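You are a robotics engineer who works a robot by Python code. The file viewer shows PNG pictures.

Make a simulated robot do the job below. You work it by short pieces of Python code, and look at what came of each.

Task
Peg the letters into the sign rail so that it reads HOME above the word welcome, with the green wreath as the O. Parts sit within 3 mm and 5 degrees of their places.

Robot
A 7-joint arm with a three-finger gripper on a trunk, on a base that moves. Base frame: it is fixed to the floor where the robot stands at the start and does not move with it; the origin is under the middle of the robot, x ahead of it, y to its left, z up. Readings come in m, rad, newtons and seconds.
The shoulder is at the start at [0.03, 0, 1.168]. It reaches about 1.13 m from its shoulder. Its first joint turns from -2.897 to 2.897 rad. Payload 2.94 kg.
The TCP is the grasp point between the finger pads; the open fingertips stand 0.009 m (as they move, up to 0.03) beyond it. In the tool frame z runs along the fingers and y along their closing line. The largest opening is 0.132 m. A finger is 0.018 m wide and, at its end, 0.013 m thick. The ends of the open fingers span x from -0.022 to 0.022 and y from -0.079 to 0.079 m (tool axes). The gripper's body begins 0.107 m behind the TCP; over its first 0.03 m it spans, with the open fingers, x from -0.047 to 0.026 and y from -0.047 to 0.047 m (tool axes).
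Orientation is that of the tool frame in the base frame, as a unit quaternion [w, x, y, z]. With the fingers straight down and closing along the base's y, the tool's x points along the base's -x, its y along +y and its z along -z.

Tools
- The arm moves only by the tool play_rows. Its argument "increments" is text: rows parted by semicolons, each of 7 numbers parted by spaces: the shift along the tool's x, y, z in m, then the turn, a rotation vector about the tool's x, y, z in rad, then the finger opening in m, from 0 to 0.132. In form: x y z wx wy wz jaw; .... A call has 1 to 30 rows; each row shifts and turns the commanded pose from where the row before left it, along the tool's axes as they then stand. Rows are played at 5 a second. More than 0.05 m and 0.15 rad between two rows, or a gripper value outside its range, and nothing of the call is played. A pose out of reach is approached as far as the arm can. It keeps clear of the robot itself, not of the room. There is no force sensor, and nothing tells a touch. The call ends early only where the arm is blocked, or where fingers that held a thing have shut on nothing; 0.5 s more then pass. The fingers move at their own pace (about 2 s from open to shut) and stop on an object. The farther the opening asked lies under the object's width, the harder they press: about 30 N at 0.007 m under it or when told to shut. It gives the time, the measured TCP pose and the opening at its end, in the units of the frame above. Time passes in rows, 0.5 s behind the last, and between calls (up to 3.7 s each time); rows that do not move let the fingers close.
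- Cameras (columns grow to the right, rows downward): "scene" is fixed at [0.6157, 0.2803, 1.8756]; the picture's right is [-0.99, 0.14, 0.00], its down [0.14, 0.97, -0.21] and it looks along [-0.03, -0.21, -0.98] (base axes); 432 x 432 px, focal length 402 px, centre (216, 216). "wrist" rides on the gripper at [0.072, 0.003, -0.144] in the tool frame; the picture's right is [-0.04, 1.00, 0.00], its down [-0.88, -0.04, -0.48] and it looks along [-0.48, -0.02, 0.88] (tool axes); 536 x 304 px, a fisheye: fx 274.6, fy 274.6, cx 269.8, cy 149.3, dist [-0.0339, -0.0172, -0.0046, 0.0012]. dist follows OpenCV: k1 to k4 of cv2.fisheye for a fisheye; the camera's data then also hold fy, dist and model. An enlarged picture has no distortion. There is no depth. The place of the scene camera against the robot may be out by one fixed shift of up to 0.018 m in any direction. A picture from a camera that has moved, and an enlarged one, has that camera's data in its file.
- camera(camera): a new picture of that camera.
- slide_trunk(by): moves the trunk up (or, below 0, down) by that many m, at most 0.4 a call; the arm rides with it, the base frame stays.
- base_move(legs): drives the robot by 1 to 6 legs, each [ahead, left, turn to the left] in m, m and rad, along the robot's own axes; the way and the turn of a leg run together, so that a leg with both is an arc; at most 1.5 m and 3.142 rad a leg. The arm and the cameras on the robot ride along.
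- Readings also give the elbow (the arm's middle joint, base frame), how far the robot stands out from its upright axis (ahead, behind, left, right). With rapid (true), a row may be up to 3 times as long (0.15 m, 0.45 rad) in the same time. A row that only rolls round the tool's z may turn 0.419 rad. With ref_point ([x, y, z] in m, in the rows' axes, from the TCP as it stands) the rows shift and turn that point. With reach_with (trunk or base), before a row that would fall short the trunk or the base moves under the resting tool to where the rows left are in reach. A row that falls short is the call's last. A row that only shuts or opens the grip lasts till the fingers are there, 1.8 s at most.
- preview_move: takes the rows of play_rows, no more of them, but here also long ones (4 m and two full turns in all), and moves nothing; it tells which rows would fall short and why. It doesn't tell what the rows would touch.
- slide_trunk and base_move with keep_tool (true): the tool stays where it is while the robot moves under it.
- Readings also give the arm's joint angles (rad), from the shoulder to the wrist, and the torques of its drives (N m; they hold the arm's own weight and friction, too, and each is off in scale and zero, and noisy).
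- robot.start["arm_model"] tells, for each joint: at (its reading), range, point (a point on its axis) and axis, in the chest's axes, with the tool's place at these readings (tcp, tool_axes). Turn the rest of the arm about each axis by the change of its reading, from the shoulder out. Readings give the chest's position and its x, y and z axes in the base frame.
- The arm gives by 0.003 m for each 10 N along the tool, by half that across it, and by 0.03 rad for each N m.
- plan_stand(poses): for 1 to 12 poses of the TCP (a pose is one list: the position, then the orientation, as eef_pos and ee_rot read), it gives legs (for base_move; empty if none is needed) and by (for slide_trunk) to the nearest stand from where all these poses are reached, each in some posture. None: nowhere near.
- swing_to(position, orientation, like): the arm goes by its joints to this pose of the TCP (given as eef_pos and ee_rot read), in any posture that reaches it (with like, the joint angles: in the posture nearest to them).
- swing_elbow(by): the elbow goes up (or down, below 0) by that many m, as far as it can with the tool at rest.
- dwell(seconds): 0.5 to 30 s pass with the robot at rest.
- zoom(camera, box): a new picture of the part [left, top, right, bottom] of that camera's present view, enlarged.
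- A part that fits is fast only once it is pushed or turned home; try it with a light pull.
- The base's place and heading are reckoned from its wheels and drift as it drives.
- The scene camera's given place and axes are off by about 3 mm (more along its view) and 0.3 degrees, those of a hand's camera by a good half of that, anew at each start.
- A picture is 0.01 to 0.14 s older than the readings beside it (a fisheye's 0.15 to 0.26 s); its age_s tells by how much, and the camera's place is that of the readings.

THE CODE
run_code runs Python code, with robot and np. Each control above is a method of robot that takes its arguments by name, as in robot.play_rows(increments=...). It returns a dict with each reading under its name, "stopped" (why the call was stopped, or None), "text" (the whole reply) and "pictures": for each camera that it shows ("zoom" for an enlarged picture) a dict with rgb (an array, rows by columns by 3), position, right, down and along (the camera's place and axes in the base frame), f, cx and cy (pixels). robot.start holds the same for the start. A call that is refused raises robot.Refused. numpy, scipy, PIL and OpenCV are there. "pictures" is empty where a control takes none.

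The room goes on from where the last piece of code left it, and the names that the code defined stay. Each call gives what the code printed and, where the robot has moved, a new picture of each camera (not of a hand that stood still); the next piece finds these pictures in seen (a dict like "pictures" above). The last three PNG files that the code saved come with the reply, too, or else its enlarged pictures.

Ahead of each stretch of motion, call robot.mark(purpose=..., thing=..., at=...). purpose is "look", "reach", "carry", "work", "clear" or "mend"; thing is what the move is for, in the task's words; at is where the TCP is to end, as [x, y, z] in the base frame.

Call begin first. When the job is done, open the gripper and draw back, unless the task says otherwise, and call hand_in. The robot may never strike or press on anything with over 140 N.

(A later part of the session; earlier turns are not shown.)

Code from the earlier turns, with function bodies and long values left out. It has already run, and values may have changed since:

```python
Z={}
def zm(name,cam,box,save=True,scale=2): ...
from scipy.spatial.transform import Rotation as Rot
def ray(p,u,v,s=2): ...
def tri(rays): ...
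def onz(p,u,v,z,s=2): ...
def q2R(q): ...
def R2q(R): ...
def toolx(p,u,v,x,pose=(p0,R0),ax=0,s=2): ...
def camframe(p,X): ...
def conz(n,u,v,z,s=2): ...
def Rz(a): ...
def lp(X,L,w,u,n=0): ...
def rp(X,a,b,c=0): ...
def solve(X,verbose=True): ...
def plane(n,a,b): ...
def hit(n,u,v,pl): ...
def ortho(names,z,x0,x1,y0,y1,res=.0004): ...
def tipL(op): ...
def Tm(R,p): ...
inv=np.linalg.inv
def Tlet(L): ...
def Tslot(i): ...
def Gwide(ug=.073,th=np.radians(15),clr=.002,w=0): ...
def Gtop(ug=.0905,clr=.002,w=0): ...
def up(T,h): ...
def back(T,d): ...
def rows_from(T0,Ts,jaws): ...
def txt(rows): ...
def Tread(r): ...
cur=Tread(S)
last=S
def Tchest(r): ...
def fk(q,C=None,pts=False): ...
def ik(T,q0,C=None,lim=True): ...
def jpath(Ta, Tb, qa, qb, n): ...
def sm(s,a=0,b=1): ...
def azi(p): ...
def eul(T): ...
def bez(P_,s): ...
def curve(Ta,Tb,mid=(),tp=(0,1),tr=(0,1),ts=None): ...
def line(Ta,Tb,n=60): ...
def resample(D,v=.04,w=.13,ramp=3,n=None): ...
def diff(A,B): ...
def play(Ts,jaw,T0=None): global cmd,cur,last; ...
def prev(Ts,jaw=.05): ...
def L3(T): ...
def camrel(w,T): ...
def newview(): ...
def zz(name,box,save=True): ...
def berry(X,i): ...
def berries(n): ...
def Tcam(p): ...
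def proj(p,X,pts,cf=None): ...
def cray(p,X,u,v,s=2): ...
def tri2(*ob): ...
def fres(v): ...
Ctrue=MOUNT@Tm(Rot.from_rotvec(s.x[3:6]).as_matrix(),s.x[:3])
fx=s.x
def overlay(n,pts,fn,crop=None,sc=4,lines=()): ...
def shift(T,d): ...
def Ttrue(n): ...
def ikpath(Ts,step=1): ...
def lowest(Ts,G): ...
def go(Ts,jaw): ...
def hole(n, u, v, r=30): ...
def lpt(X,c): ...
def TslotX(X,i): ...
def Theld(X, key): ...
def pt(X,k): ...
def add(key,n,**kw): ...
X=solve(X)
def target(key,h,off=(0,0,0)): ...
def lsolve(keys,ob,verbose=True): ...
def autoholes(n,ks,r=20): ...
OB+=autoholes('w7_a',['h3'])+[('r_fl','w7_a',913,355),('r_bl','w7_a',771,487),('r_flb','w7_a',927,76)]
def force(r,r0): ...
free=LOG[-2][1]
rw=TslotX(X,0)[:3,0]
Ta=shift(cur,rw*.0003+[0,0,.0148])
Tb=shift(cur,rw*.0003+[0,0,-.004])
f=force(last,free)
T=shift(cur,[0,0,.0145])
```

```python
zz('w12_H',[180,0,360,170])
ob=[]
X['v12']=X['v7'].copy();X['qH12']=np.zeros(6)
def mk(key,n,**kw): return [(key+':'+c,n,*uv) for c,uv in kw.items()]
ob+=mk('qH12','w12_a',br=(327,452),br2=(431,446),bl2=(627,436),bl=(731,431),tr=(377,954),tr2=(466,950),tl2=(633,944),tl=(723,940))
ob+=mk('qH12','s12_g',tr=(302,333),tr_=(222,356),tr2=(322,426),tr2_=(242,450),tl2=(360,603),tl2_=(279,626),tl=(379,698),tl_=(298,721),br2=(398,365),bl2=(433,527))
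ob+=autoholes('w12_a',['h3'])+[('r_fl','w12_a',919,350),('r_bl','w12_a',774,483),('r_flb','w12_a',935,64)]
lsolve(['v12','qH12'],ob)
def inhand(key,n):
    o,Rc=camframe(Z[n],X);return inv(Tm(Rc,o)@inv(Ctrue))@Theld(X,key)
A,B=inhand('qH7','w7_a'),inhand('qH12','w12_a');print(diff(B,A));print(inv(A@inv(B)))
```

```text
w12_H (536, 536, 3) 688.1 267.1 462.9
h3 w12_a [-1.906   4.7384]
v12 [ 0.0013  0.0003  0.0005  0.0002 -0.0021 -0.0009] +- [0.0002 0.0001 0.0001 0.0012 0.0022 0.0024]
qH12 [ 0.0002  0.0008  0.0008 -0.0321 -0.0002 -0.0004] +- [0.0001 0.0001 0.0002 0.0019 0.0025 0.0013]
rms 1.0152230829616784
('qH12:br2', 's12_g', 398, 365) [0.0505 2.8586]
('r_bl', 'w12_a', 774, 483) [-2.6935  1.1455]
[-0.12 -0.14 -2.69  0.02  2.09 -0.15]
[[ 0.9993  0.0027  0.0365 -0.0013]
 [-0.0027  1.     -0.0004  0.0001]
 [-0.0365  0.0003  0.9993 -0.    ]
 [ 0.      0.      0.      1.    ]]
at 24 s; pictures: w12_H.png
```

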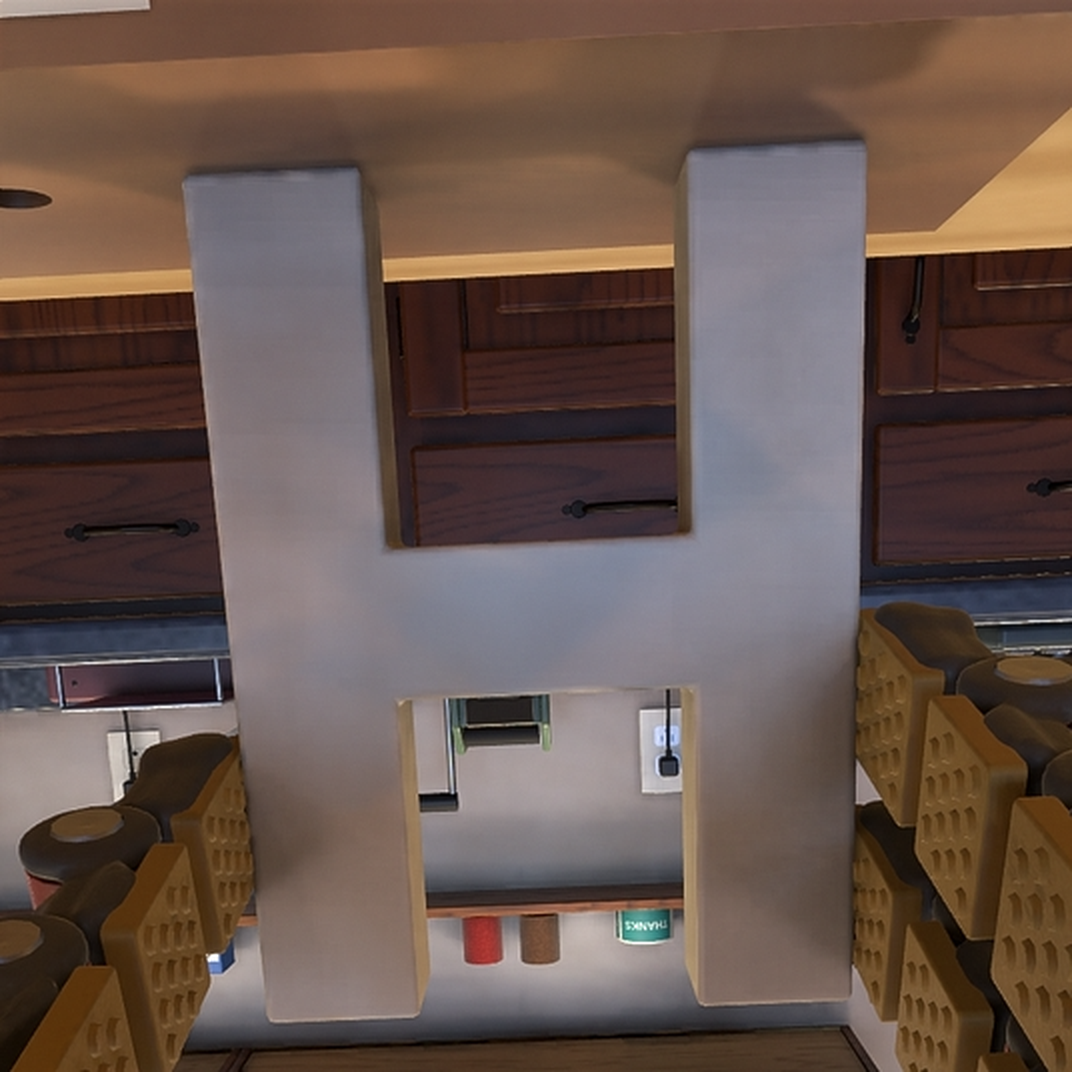

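```python
C=A@inv(B);C[:3,:3]=Rot.from_rotvec([0,-.035,0]).as_matrix();C[1,3]=0
T=shift(cur@C,[0,0,.002]);print(diff(T,cur));r=play(line(cur,T,2)[1:]+[T],.06);print('force on the hand',force(last,free))
newview();zz('w13_a',[130,0,410,100]);zz('s13_g',[125,320,205,400]);zz('w13_p',[195,0,340,14])
for n in('w9_a','w13_a'): print(hole(n,232,467,20))
```

```text
[-0.26 -0.03  0.73  0.22 -1.99 -0.  ]
time: 24.6
eef_pos: [0.7465, 0.4065, 0.8782]
ee_rot: [0.621, -0.043, 0.782, 0.037]
opening: 0.0761
joint angles: [-0.688, 0.756, 0.757, 1.203, 0.679, -1.002, -0.26]
joint torques: [-1.27, -37.34, -23.75, -9.3, -0.46, -2.27, 0.0]
elbow: [0.3217, 0.2413, 1.3029]
joints allow a turn about the tool's z of: [3.491, -2.793]
trunk travel left (down, up): [-0.232, 0.308]
robot x, y, heading: [-0.0009, 0.0009, -0.001]
stands out: [0.781, 0.27, 0.463, 0.27]
chest position: [0.0046, 0.0043, 1.1665]
chest axes: [[1.0, 0.0001, -0.0046], [-0.0001, 1.0, -0.0043], [0.0046, 0.0043, 1.0]]
stopped None | read-cmd mm/deg [-1.64 -0.37  0.87  0.14  0.38  0.22]
force on the hand [-0.8  0.1 -0.9]
w13_a (536, 536, 3) 407.6 267.4 447.8
s13_g (432, 432, 3) 2172.5 491.4 -561.6
w13_p (536, 536, 3) 870.8 276.9 780.9
(np.float64(230.97822730080296), np.float64(466.83739962940086))
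(np.float64(223.9170435274166), np.float64(449.7321933295647))
at 25 s; pictures: scene, wrist, w13_a.png, s13_g.png, w13_p.png
```

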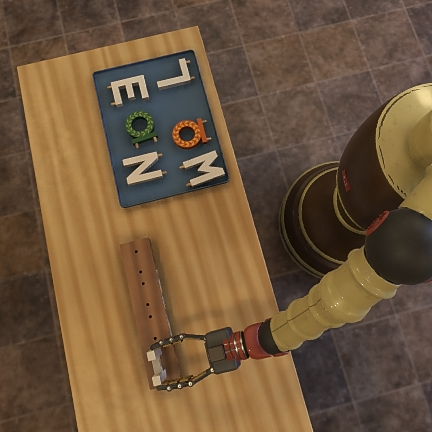

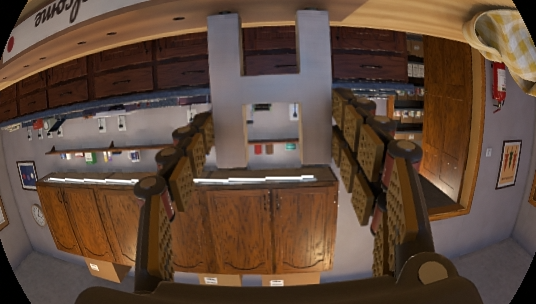

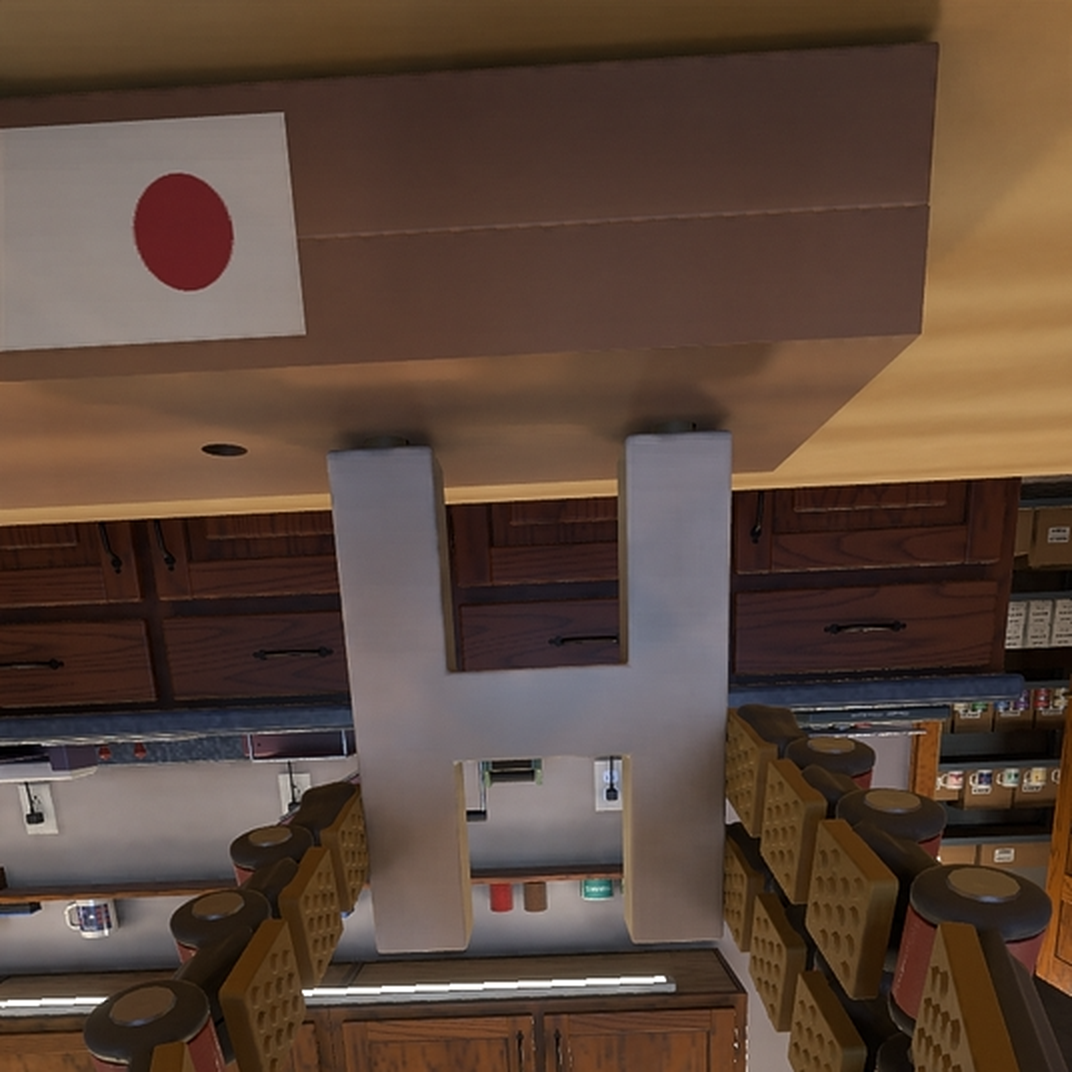

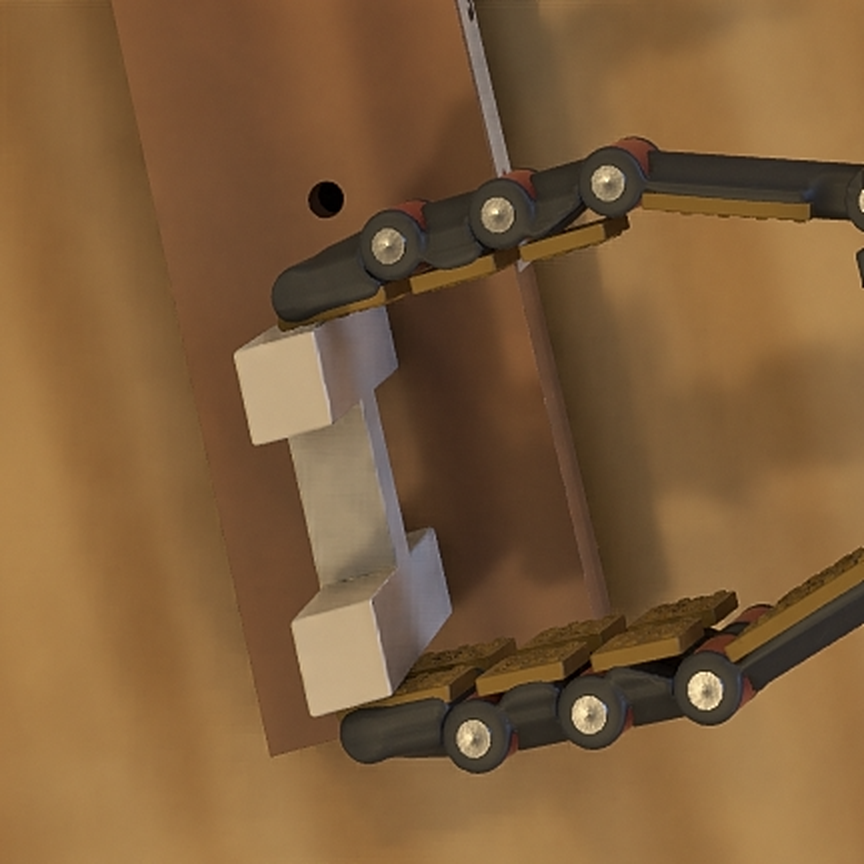

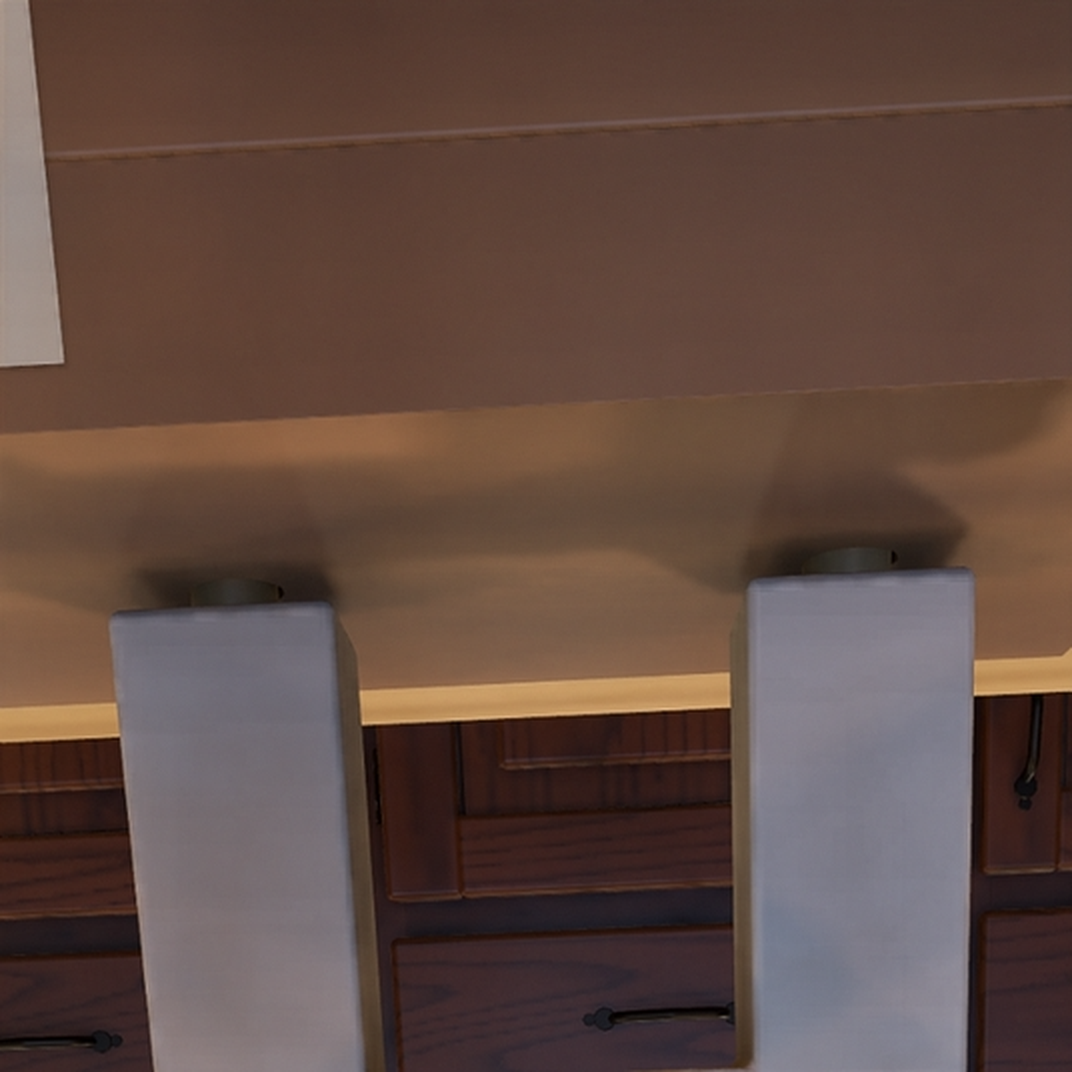

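```python
T=shift(cur,[.0005,.0003,-.0058]);r=play(line(cur,T,3)[1:]+[T],.06);print('force on the hand',force(last,free))
newview();zz('w14_a',[130,0,410,100],False);print(hole('w14_a',232,467,20))
gM=Tlet('M')@Gwide(ug=.076);preM=back(gM,.05)
out=shift(back(cur,.055),[0,0,.01])
robot.mark(purpose='clear',thing='letter H',at=L3(out))
r=play([cur],.09)
newview();zz('w15_a',[130,0,410,100]);zz('s15_g',[125,320,205,400])
```

```text
time: 25.5
eef_pos: [0.7469, 0.4059, 0.8754]
ee_rot: [0.621, -0.043, 0.782, 0.036]
opening: 0.0761
joint angles: [-0.688, 0.764, 0.756, 1.196, 0.681, -1.0, -0.264]
joint torques: [-1.23, -34.34, -21.78, -8.78, -0.43, -1.59, 0.23]
elbow: [0.3233, 0.2405, 1.2972]
joints allow a turn about the tool's z of: [3.316, -2.793]
trunk travel left (down, up): [-0.232, 0.308]
robot x, y, heading: [-0.0008, 0.0009, -0.001]
stands out: [0.782, 0.27, 0.463, 0.27]
chest position: [0.0048, 0.0054, 1.1661]
chest axes: [[1.0, 0.0, -0.0039], [-0.0001, 1.0, -0.004], [0.0039, 0.004, 1.0]]
stopped None | read-cmd mm/deg [-0.1  -0.9   3.   -0.09 -0.   -0.07]
force on the hand [-2.  -0.5  2.4]
w14_a (536, 536, 3) 407.6 267.4 447.8
(np.float64(224.62698412698413), np.float64(464.7195767195767))
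time: 26.6
eef_pos: [0.7488, 0.4056, 0.8728]
ee_rot: [0.621, -0.043, 0.782, 0.035]
opening: 0.0901
joint angles: [-0.688, 0.768, 0.756, 1.194, 0.679, -1.002, -0.264]
joint torques: [-1.45, -35.83, -22.78, -8.91, -0.5, -2.03, 0.13]
elbow: [0.3268, 0.2399, 1.2961]
joints allow a turn about the tool's z of: [3.316, -2.793]
trunk travel left (down, up): [-0.232, 0.308]
robot x, y, heading: [-0.0007, 0.0009, -0.001]
stands out: [0.781, 0.27, 0.47, 0.27]
chest position: [0.0058, 0.0047, 1.1667]
chest axes: [[1.0, -0.0001, -0.0048], [0.0001, 1.0, -0.0043], [0.0048, 0.0043, 1.0]]
stopped None | read-cmd mm/deg [ 1.9  -0.3  -2.6  -0.09 -0.   -0.07]
w15_a (536, 536, 3) 407.6 267.4 447.8
s15_g (432, 432, 3) 2172.5 491.4 -561.6
at 27 s; pictures: scene, wrist, w15_a.png, s15_g.png
```

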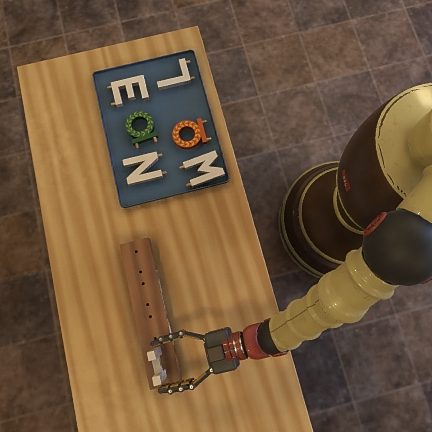

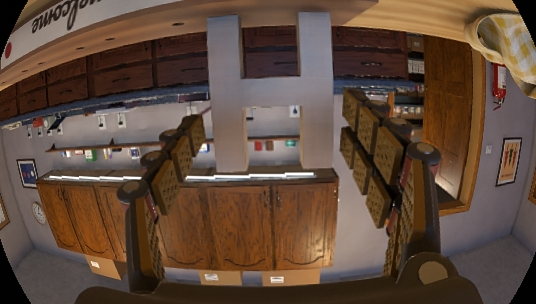

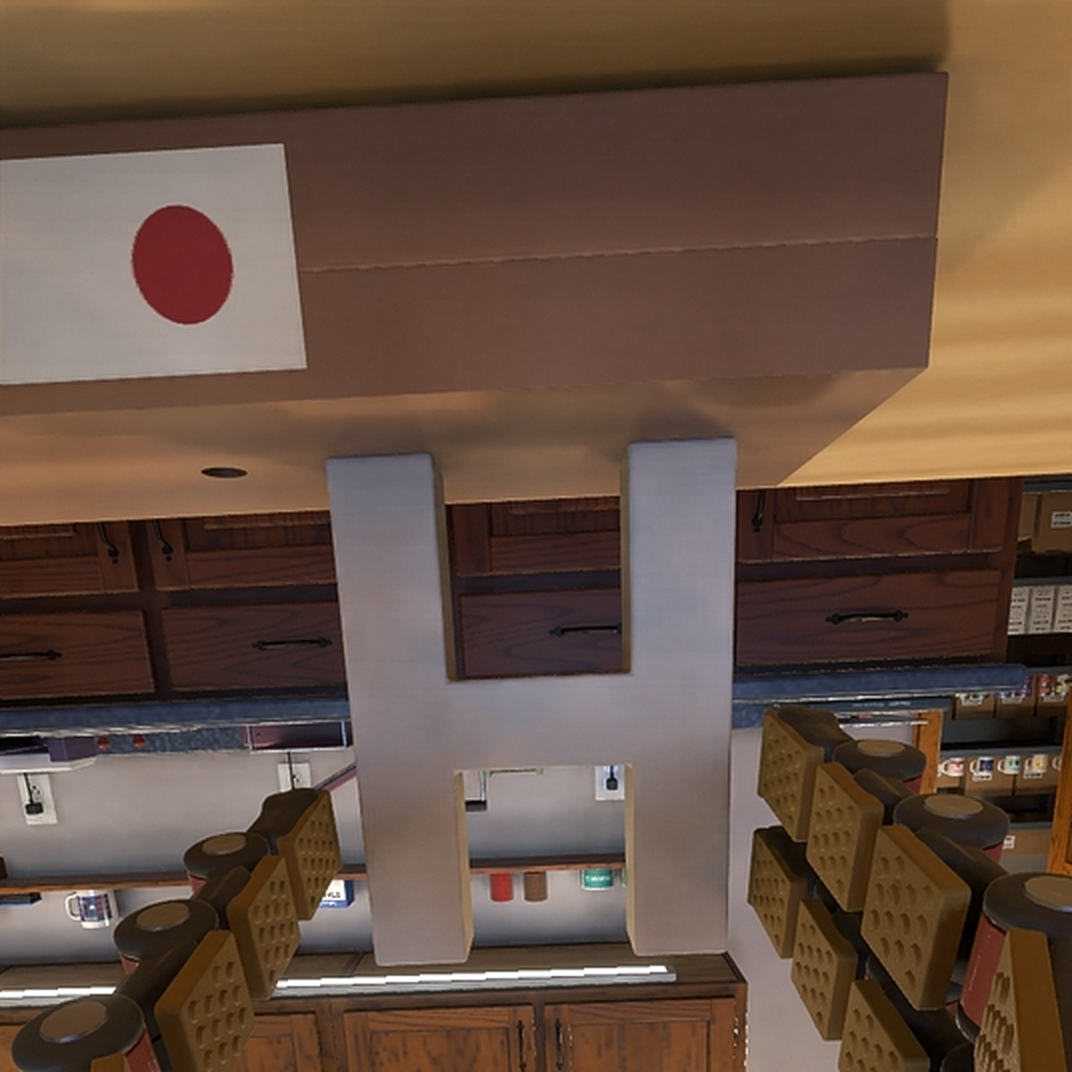

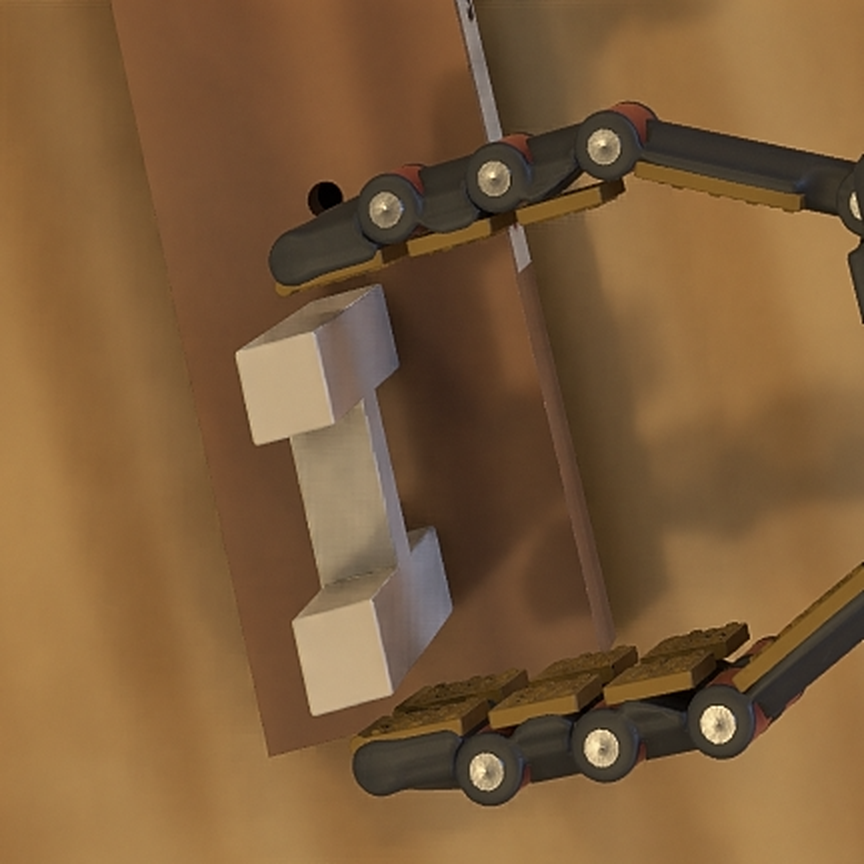

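```python
X=solve(X,False);print(X['dim'],X['rdim'],X['zt'],X['M'],X['wT'],X['wR'])
zr=X['zt'][0]-.0055
for nm,u,v in(('rim in',330,688),('rim in',500,647),('rim in',700,598),('near rim in',735,520),('near rim in',660,240)):
    print(nm,(inv(Tlet('M'))@np.r_[conz('s_M',u,v,zr),1])[:3])
overlay('s_M',[],'o.png',[400,400,800,750],8,lines=[[lp(X,'M',a,b,-.0055) for a,b in((.0405,.067),(.054,.067),(.054,.085),(.0405,.085),(.0405,.067))]])
def roll(Ta,Tb): return eul(Ta).round(2),eul(Tb).round(2)
gM=Tlet('M')@Gwide(ug=.076,w=.002);preM=back(gM,.05)
print(roll(cur,preM))
o1=back(cur,.035)
D=line(cur,o1,20)+curve(o1,preM,[back(cur,.12)[:3,3],np.array([.64,.2,1.0]),back(gM,.22)[:3,3]],tp=(.12,.9),tr=(.15,.92),ts=(.08,.45,.8,.97))[1:]
Ts=resample(D,v=.047,w=.145,ramp=3);print(np.c_[ikpath(Ts),[T[:3,3] for T in Ts]]);prev(Ts[:30])
```

```text
[0.0754 0.0994 0.0195 0.0174] [0.0878 0.0558 0.3788 0.0795 0.0346] [0.7813] [ 0.6398 -0.0795  1.7985] [0.0002 0.0006 0.0039] [-0.0014 -0.0015  0.0009]
rim in [ 0.0473  0.0004 -0.0055]
rim in [ 0.0524  0.0415 -0.0055]
rim in [ 0.0583  0.0901 -0.0055]
near rim in [ 0.0433  0.105  -0.0055]
near rim in [-0.0292  0.1142 -0.0055]
(array([1.82, 0.39, 0.1 ]), array([ 2.9 , -0.11,  2.74]))
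[[-0.6986  0.7443  0.7697  1.2202  0.6843 -1.0172 -0.2559  0.      0.7376  0.4044  0.8754]
 [-0.7207  0.6986  0.7953  1.2716  0.6968 -1.0467 -0.2403  0.      0.7153  0.4019  0.8806]
 [-0.7338  0.6169  0.8361  1.3606  0.6878 -1.0851 -0.2067  0.      0.6868  0.3878  0.8924]
 [-0.6748  0.4733  0.8887  1.5074  0.5343 -1.0695 -0.0913  0.      0.6638  0.3527  0.9104]
 [-0.6015  0.3624  0.9086  1.6118  0.3859 -1.      0.0766  0.      0.6516  0.3237  0.9221]
 [-0.538   0.2837  0.9102  1.6838  0.2714 -0.9256  0.24    0.      0.6432  0.3001  0.9304]
 [-0.4818  0.2221  0.9026  1.7393  0.1774 -0.85    0.4012  0.      0.6362  0.2788  0.937 ]
 [-0.4324  0.1734  0.8882  1.7847  0.1006 -0.775   0.5598  0.      0.63    0.2588  0.9425]
 [-0.3897  0.1344  0.8692  1.8229  0.0407 -0.7016  0.7136  0.      0.6243  0.2397  0.9472]
 [-0.3537  0.1029  0.8476  1.8553 -0.0005 -0.6296  0.8586  0.      0.6189  0.2213  0.9512]
 [-0.3245  0.077   0.8252  1.8827 -0.019  -0.559   0.9894  0.      0.6137  0.2035  0.9547]
 [-0.2991  0.0553  0.8031  1.9054 -0.0223 -0.4892  1.1087  0.      0.6087  0.1861  0.9576]
 [-0.2733  0.0377  0.7812  1.9241 -0.0261 -0.4204  1.2278  0.      0.6038  0.1689  0.9601]
 [-0.247   0.0242  0.7592  1.9395 -0.0311 -0.3531  1.3471  0.      0.599   0.1519  0.9621]
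 [-0.2202  0.0146  0.7373  1.952  -0.0379 -0.2877  1.4673  0.      0.5942  0.135   0.9636]
 [-0.1928  0.0093  0.7149  1.9623 -0.0477 -0.2244  1.5897  0.      0.5894  0.1182  0.9647]
 [-0.1649  0.0095  0.6899  1.9721 -0.0638 -0.1642  1.7173  0.      0.5847  0.1015  0.9653]
 [-0.1363  0.02    0.6545  1.9863 -0.0927 -0.1093  1.8568  0.      0.5799  0.0848  0.9653]
 [-0.1071  0.0585  0.5803  2.0228 -0.1453 -0.0665  2.0191  0.0001  0.5752  0.068   0.9648]
 [-0.0773  0.1486  0.4255  2.1053 -0.2181 -0.0417  2.2005  0.0001  0.5705  0.0513  0.9637]
 [-0.0467  0.296   0.169   2.2406 -0.318  -0.0262  2.4081  0.0002  0.5657  0.0343  0.9618]
 [-0.0151  0.1881  0.3608  2.1189  0.1372  0.055   2.0597  0.0003  0.561   0.0172  0.959 ]
 [ 0.0185  0.2089  0.3368  2.1197  0.0852  0.0974  2.2166  0.      0.5563 -0.0001  0.9552]
 [ 0.0527  0.2269  0.3259  2.1119  0.0564  0.137   2.3494  0.      0.5516 -0.018   0.9499]
 [ 0.0887  0.2478  0.3208  2.1     0.0425  0.1702  2.4659  0.      0.5469 -0.0366  0.9424]
 [ 0.1315  0.2753  0.3216  2.0841  0.0727  0.193   2.5327  0.      0.5424 -0.0565  0.9312]
 [ 0.2025  0.2872  0.3921  2.0258  0.3083  0.2069  2.3677  0.      0.5385 -0.0797  0.9103]
 [ 0.2615  0.2499  0.5869  1.8902  0.5783  0.2177  2.0934  0.      0.5393 -0.0957  0.8801]
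 [ 0.2699  0.2588  0.6686  1.8197  0.6595  0.2062  2.0085  0.      0.543  -0.0993  0.8577]
 [ 0.2682  0.2686  0.7011  1.7872  0.6894  0.1984  1.9786  0.      0.5457 -0.0992  0.8465]]
30 rows: every row is in reach
at 27 s; pictures: scene, wrist, o.png
```

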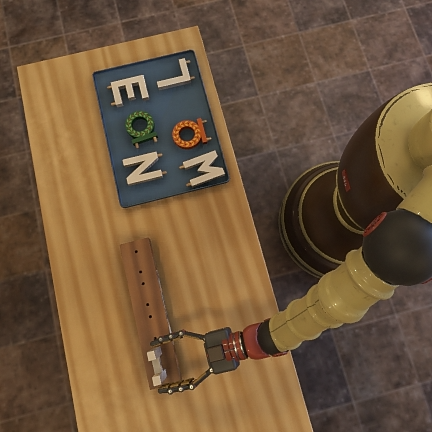

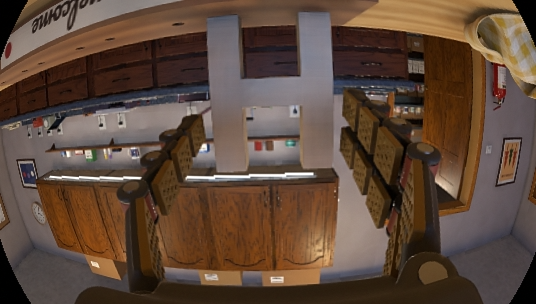

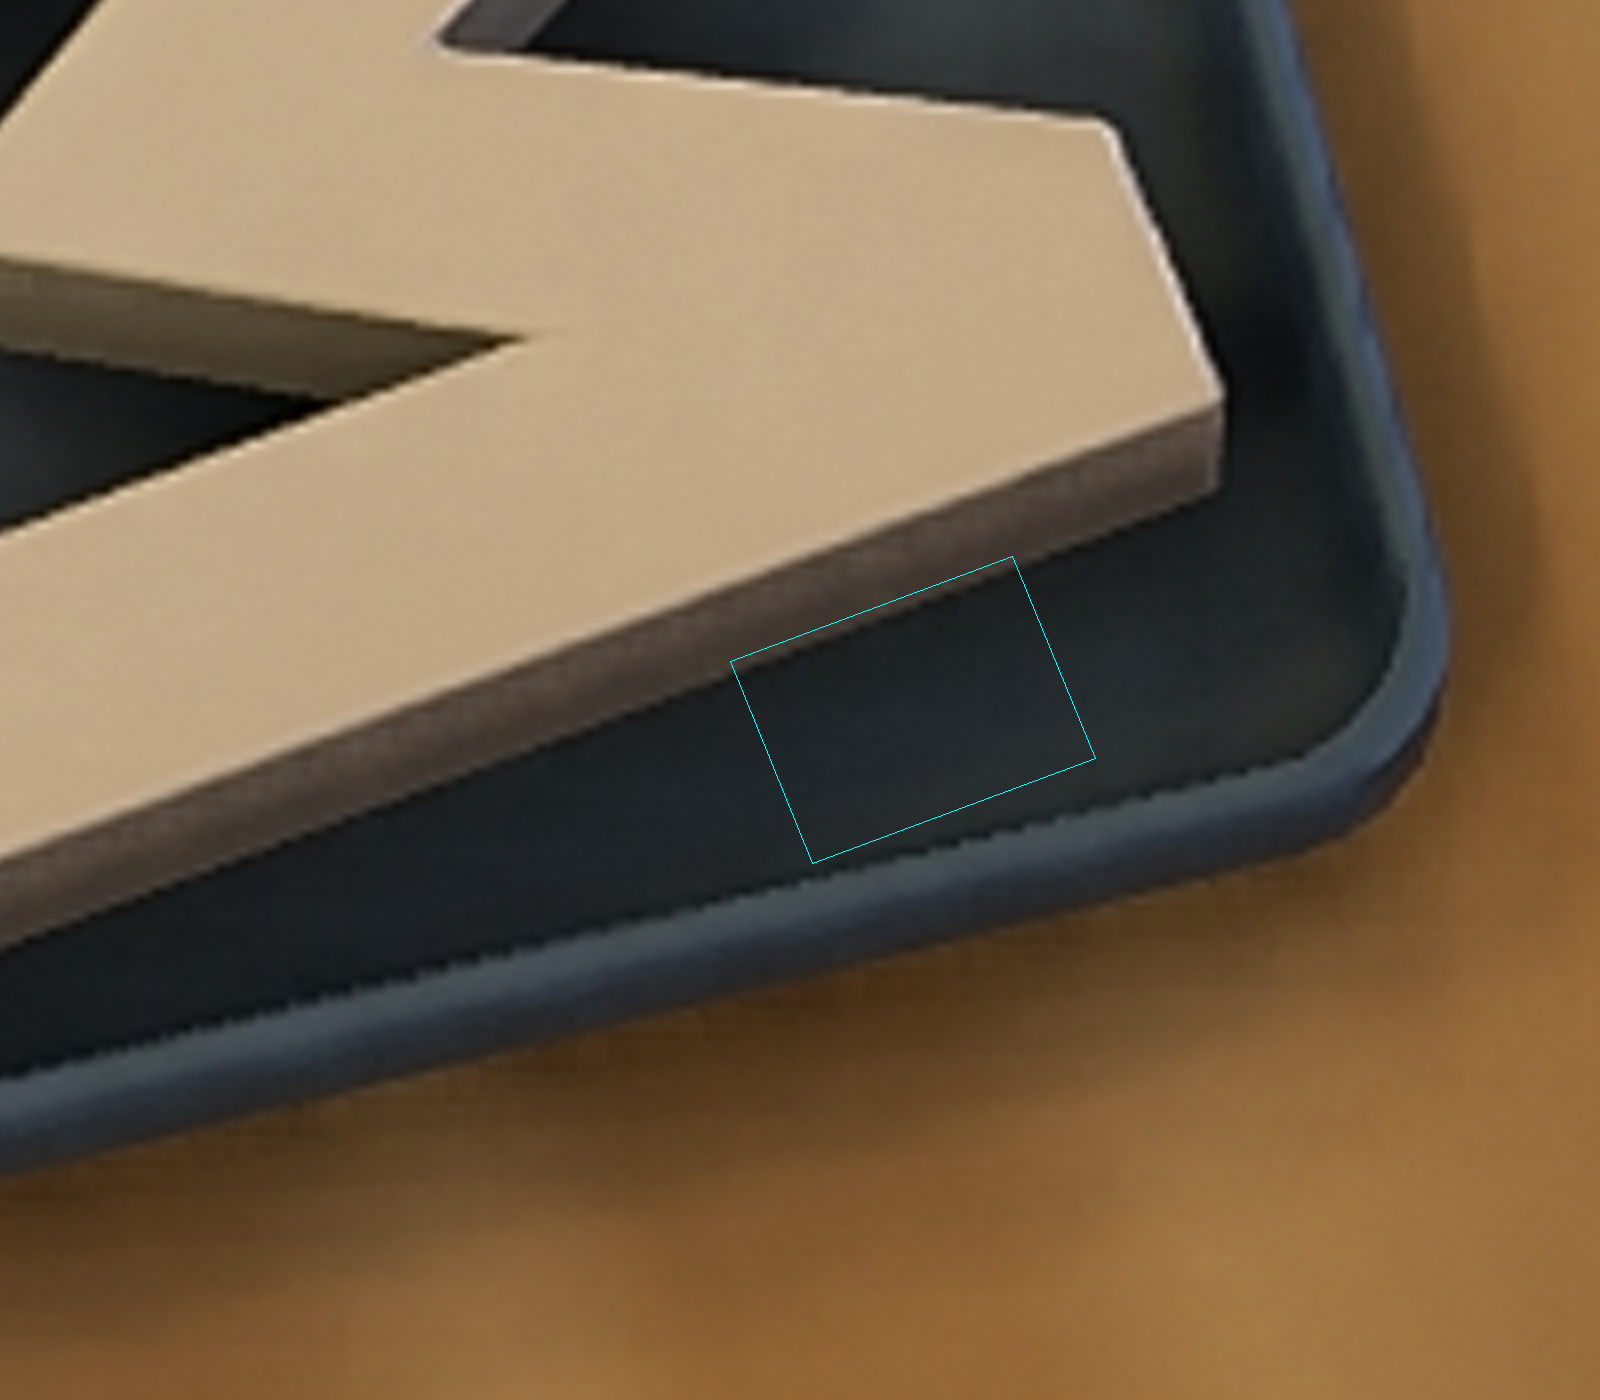

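```python
out=shift(back(cur,.06),[0,-.004,.025])
D=curve(cur,out,[back(cur,.045)[:3,3]]);D=[Tm(cur[:3,:3],T[:3,3]) for T in D]
Ts=resample(D,v=.03,ramp=2)
r=play(Ts,[.09]+[.082]*(len(Ts)-1))
thM=np.radians(10)
gM=Tlet('M')@Gwide(ug=.076,th=thM,w=-.0016);preM=back(gM,.05)
def joint_check(Tg,qg,G=None):
    qa=np.array(last['joint angles']);E=inv(fk(qa))@cur
    for s_ in np.linspace(0,1,11):
        T=fk(qa+(qg-qa)*s_)@E
        print(round(s_,1),T[:3,3],'tip',(T@[0,0,.03,1])[:3],'cam',(T@[.072,0,-.144,1])[:3], '' if G is None else lowest([T],G))
qa=np.array(last['joint angles']);E=inv(fk(qa))@cur
qM,e=ik(preM@inv(E),np.array([.25,.4,.55,1.7,.3,.35,2.3]));print(qM,e);joint_check(preM,qM)
```

```text
time: 28.1
eef_pos: [0.6913, 0.3976, 0.9108]
ee_rot: [0.621, -0.044, 0.782, 0.035]
opening: 0.0818
joint angles: [-0.742, 0.592, 0.819, 1.368, 0.716, -1.059, -0.237]
joint torques: [-2.31, -32.93, -22.43, -7.84, -0.34, -2.11, 0.08]
elbow: [0.2881, 0.2357, 1.3471]
joints allow a turn about the tool's z of: [3.316, -2.793]
trunk travel left (down, up): [-0.232, 0.308]
robot x, y, heading: [-0.0008, 0.0009, -0.001]
stands out: [0.723, 0.27, 0.457, 0.27]
chest position: [0.0053, 0.0045, 1.1667]
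chest axes: [[1.0, 0.0, -0.0044], [0.0, 1.0, -0.0041], [0.0044, 0.0041, 1.0]]
stopped None | read-cmd mm/deg [ 0.58  2.49 -0.59 -0.07 -0.    0.09]
[0.2426 0.3569 0.5829 1.7868 0.3153 0.271  2.373 ] 4.453578931019256e-06
0.0 [0.6913 0.3976 0.9108] tip [0.7203 0.4009 0.904 ] cam [0.5357 0.38   0.8733] 
0.1 [0.7148 0.3469 0.8951] tip [0.7429 0.3492 0.885 ] cam [0.5548 0.3525 0.8784] 
0.2 [0.7296 0.2936 0.8806] tip [0.7564 0.2949 0.8672] cam [0.5713 0.3217 0.8891] 
0.3 [0.7356 0.2386 0.8677] tip [0.7607 0.2391 0.8512] cam [0.5865 0.2869 0.9043] 
0.4 [0.7328 0.1831 0.8566] tip [0.7558 0.1829 0.8373] cam [0.6006 0.2472 0.9223] 
0.5 [0.7215 0.1282 0.8477] tip [0.742  0.1275 0.8258] cam [0.6134 0.2021 0.9413] 
0.6 [0.7018 0.075  0.8413] tip [0.7196 0.074  0.8172] cam [0.6235 0.1514 0.9594] 
0.7 [0.6744 0.0245 0.8377] tip [0.6892 0.0236 0.8116] cam [0.6292 0.0953 0.9751] 
0.8 [ 0.6399 -0.0223  0.8372] tip [ 0.6515 -0.0228  0.8095] cam [0.6282 0.0349 0.9872] 
0.9 [ 0.5991 -0.0644  0.8399] tip [ 0.6075 -0.0643  0.8111] cam [ 0.6183 -0.028   0.9955] 
1.0 [ 0.553  -0.1012  0.8461] tip [ 0.558  -0.1     0.8165] cam [ 0.5977 -0.0909  1.0004]
at 28 s; pictures: scene, wrist
```

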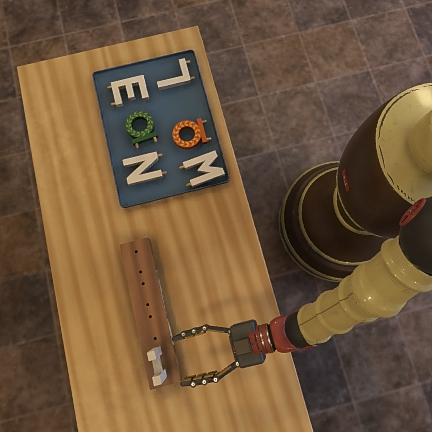

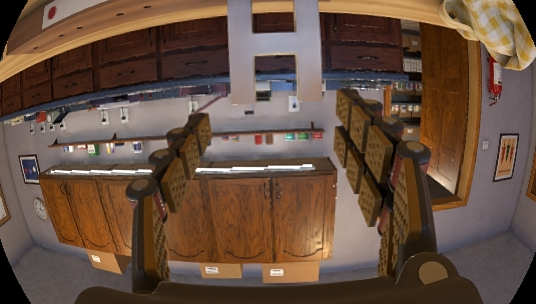

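```python
D=curve(cur,preM,[np.array([.63,.2,.97]),back(gM,.18)[:3,3]],tp=(-.05,.8),tr=(-.2,1.0),ts=(0,.4,.75,.97))
# start the eased turns from zero
def sm(s,a=0,b=1):
    f=lambda t:(lambda c:c*c*(3-2*c))(np.clip((t-a)/(b-a),0,1))
    return (f(s)-f(0))/(f(1)-f(0))
D=curve(cur,preM,[np.array([.63,.2,.97]),back(gM,.18)[:3,3]],tp=(0,.85),tr=(-.2,1.0),ts=(0,.4,.75,.97))
Ts=resample(D,v=.047,w=.145,ramp=2);Ts.append(Ts[-1]);print(np.c_[ikpath(Ts),[T[:3,3] for T in Ts]][::2])
robot.mark(purpose='reach',thing='letter M',at=L3(gM))
r=go(Ts,.082)
newview();zz('w16_M',[195,0,345,150]);zz('s16_g',[160,125,250,215])
```

```text
[[-0.7322  0.5621  0.8357  1.394   0.7105 -1.066  -0.183   0.      0.6873  0.3846  0.9146]
 [-0.6508  0.3989  0.9046  1.537   0.5971 -1.026   0.1037  0.      0.6688  0.3254  0.929 ]
 [-0.5249  0.2331  0.9386  1.68    0.4017 -0.8958  0.4284  0.      0.6508  0.2678  0.9393]
 [-0.3979  0.1158  0.9302  1.7797  0.2085 -0.73    0.7466  0.      0.6355  0.2187  0.9455]
 [-0.2894  0.0455  0.8929  1.8451  0.0457 -0.5573  1.0646  0.      0.6219  0.1748  0.9491]
 [-0.2122  0.0126  0.8395  1.8865 -0.0383 -0.3897  1.3412  0.      0.6096  0.1345  0.9505]
 [-0.1525  0.0052  0.7833  1.9075 -0.0611 -0.2266  1.5712  0.      0.5982  0.0969  0.95  ]
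 [-0.0925  0.0519  0.6772  1.9433 -0.1442 -0.0851  1.8586  0.      0.5876  0.0608  0.9477]
 [-0.032   0.0603  0.6629  1.9097  0.1443  0.0705  1.7729  0.0002  0.5775  0.026   0.9432]
 [ 0.0298  0.1107  0.6118  1.8924  0.0474  0.1957  2.0718  0.      0.5682 -0.0079  0.9359]
 [ 0.092   0.1615  0.5888  1.8556  0.0258  0.3007  2.2979  0.      0.5595 -0.0412  0.9243]
 [ 0.1634  0.2206  0.5844  1.8168  0.0651  0.3539  2.4638  0.      0.5522 -0.0746  0.9042]
 [ 0.2418  0.2883  0.6404  1.7604  0.2767  0.3067  2.4034  0.      0.5509 -0.1003  0.8611]
 [ 0.2426  0.3155  0.6551  1.7399  0.2983  0.2863  2.3907  0.      0.553  -0.1012  0.8461]]
27 every row is in reach
time: 34.3
eef_pos: [0.5504, -0.102, 0.8448]
ee_rot: [-0.011, 0.989, 0.114, 0.09]
opening: 0.0818
joint angles: [0.237, 0.262, 0.752, 1.688, 0.298, 0.29, 2.396]
joint torques: [-1.83, -26.62, -20.46, -6.81, 0.02, -0.22, 0.07]
elbow: [0.2947, -0.0596, 1.466]
joints allow a turn about the tool's z of: [0.698, -5.411]
trunk travel left (down, up): [-0.232, 0.308]
robot x, y, heading: [-0.0008, 0.0009, -0.001]
stands out: [0.617, 0.27, 0.274, 0.27]
chest position: [0.0052, 0.0002, 1.1667]
chest axes: [[1.0, 0.0, -0.0044], [0.0, 1.0, 0.0], [0.0044, 0.0, 1.0]]
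stopped None | read-cmd mm/deg [-2.57 -0.79 -1.28  0.16 -0.38  0.11]
w16_M (536, 536, 3) 839.7 267.0 533.7
s16_g (432, 432, 3) 1931.1 268.8 436.8
at 34 s; pictures: scene, wrist, w16_M.png, s16_g.png
```

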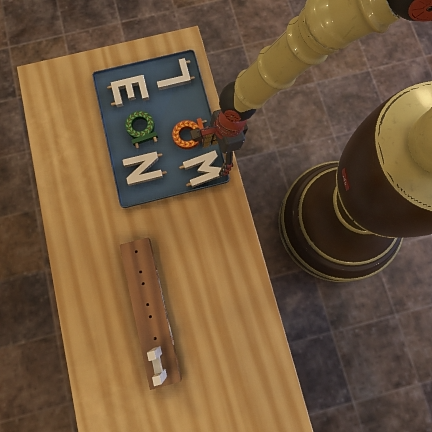

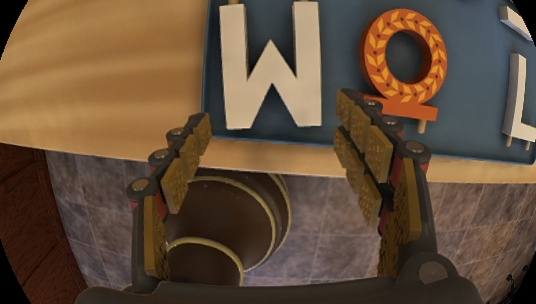

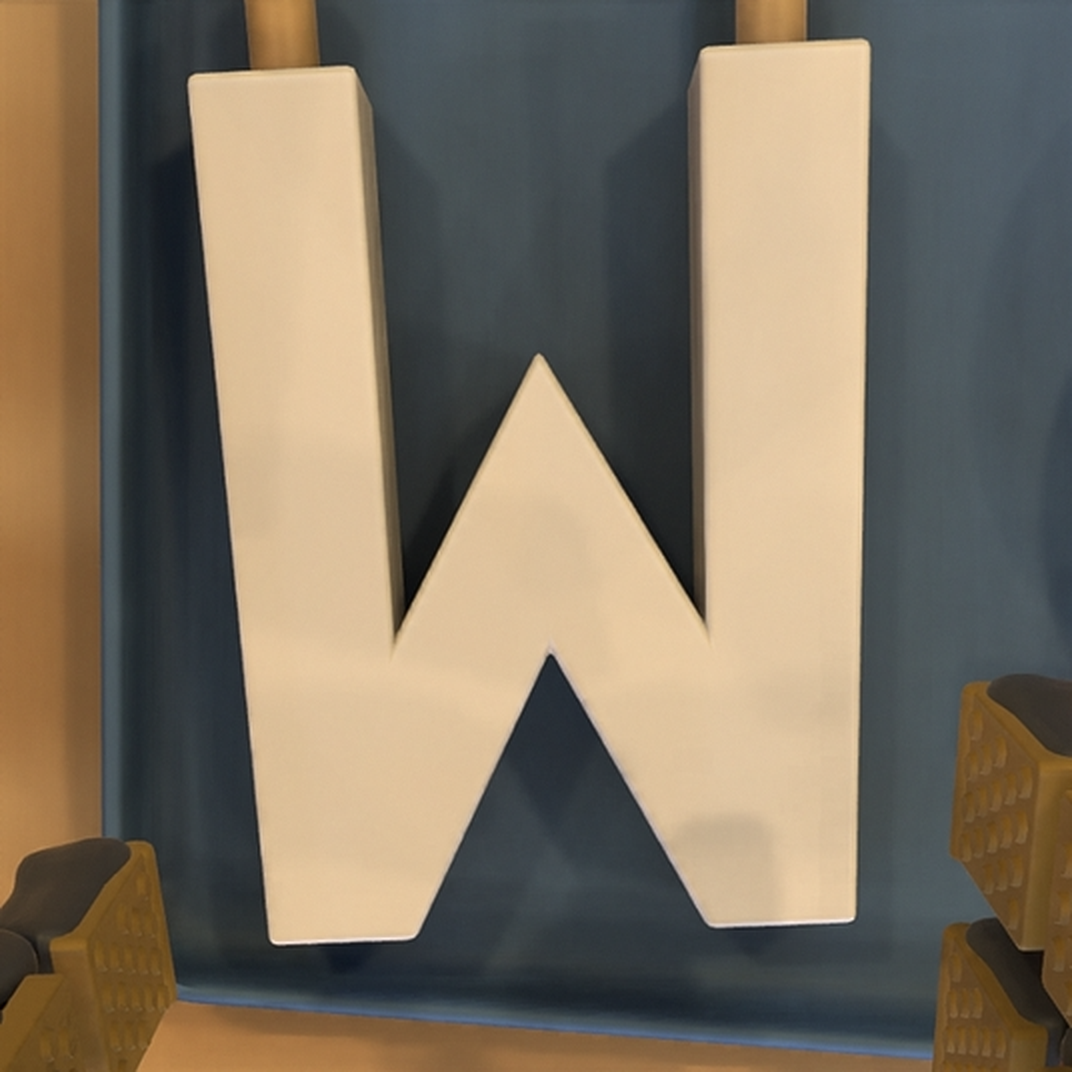

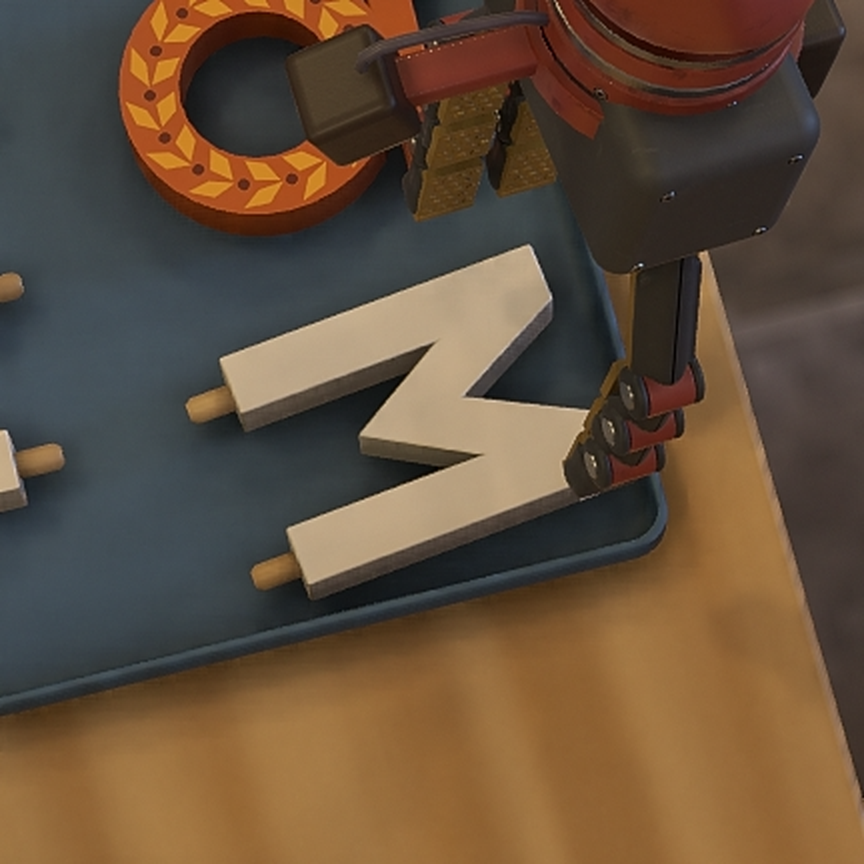

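```python
X['v16']=np.zeros(6)
ob=[('M_br','w16_M',187,74),('M_bl','w16_M',870,38),('M_tr','w16_M',270,946),('M_tl','w16_M',856,923)]
lsolve(['v16'],ob);OB+=ob
def Ttrue(n):
    o,Rc=camframe(Z[n],X);Rc=Rc@Rot.from_rotvec([X['wf'][2],-X['wf'][1],0]).as_matrix()
    return Tm(Rc,o)@inv(Ctrue)
Tt=Ttrue('w16_M');G=inv(Tlet('M'))@Tt;print(G,G@[0,0,.023,1])
def fpts(op,L=None):
    L=fx[7]+tipL(op)-tipL(.0846) if L is None else L
    return np.array([[x,-op/2-.0007,L] for x in(.009,-.009)]+[[x,op/2+.0007,L] for x in(.022,.004,-.004,-.022)]+[[sx*(fx[10]+a),sd*(op/2+fx[9]),L-fx[11]-fx[12]*j] for j in range(3) for a,sd in((0,-1),(.013,1)) for sx in(1,-1)])
def app(T,P_): return np.array(P_)@T[:3,:3].T+T[:3,3]
overlay('s16_g',app(Tt,fpts(.0818)),'o.png',[380,80,740,540],6)
T5=Ttrue('w5_a');G5=inv(Theld(X,'qH5'))@T5;print('H grip',G5,app(G5,fpts(.0761))[:6])
overlay('s5_g',app(T5,fpts(.0761)),'o2.png',[180,140,760,840],4)
```

```text
v16 [-0.0012  0.0048 -0.0032  0.0007  0.0004 -0.0014] +- [0.0002 0.0002 0.0002 0.0027 0.0027 0.0009]
rms 0.27443628528044306
[[-0.0001 -1.      0.0013  0.0005]
 [-0.9839 -0.0002 -0.1789  0.0917]
 [ 0.1789 -0.0013 -0.9839  0.0587]
 [ 0.      0.      0.      1.    ]] [0.0005 0.0876 0.036  1.    ]
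H grip [[ 0.0026 -1.     -0.0039 -0.0001]
 [-0.9665 -0.0015 -0.2568  0.0785]
 [ 0.2568  0.0044 -0.9665  0.0141]
 [ 0.      0.      0.      1.    ]] [[ 0.0386  0.0637 -0.0068]
 [ 0.0385  0.0811 -0.0115]
 [-0.0389  0.051  -0.0032]
 [-0.0389  0.0684 -0.0078]
 [-0.039   0.0761 -0.0098]
 [-0.039   0.0935 -0.0145]]
at 34 s; pictures: o.png, o2.png
```

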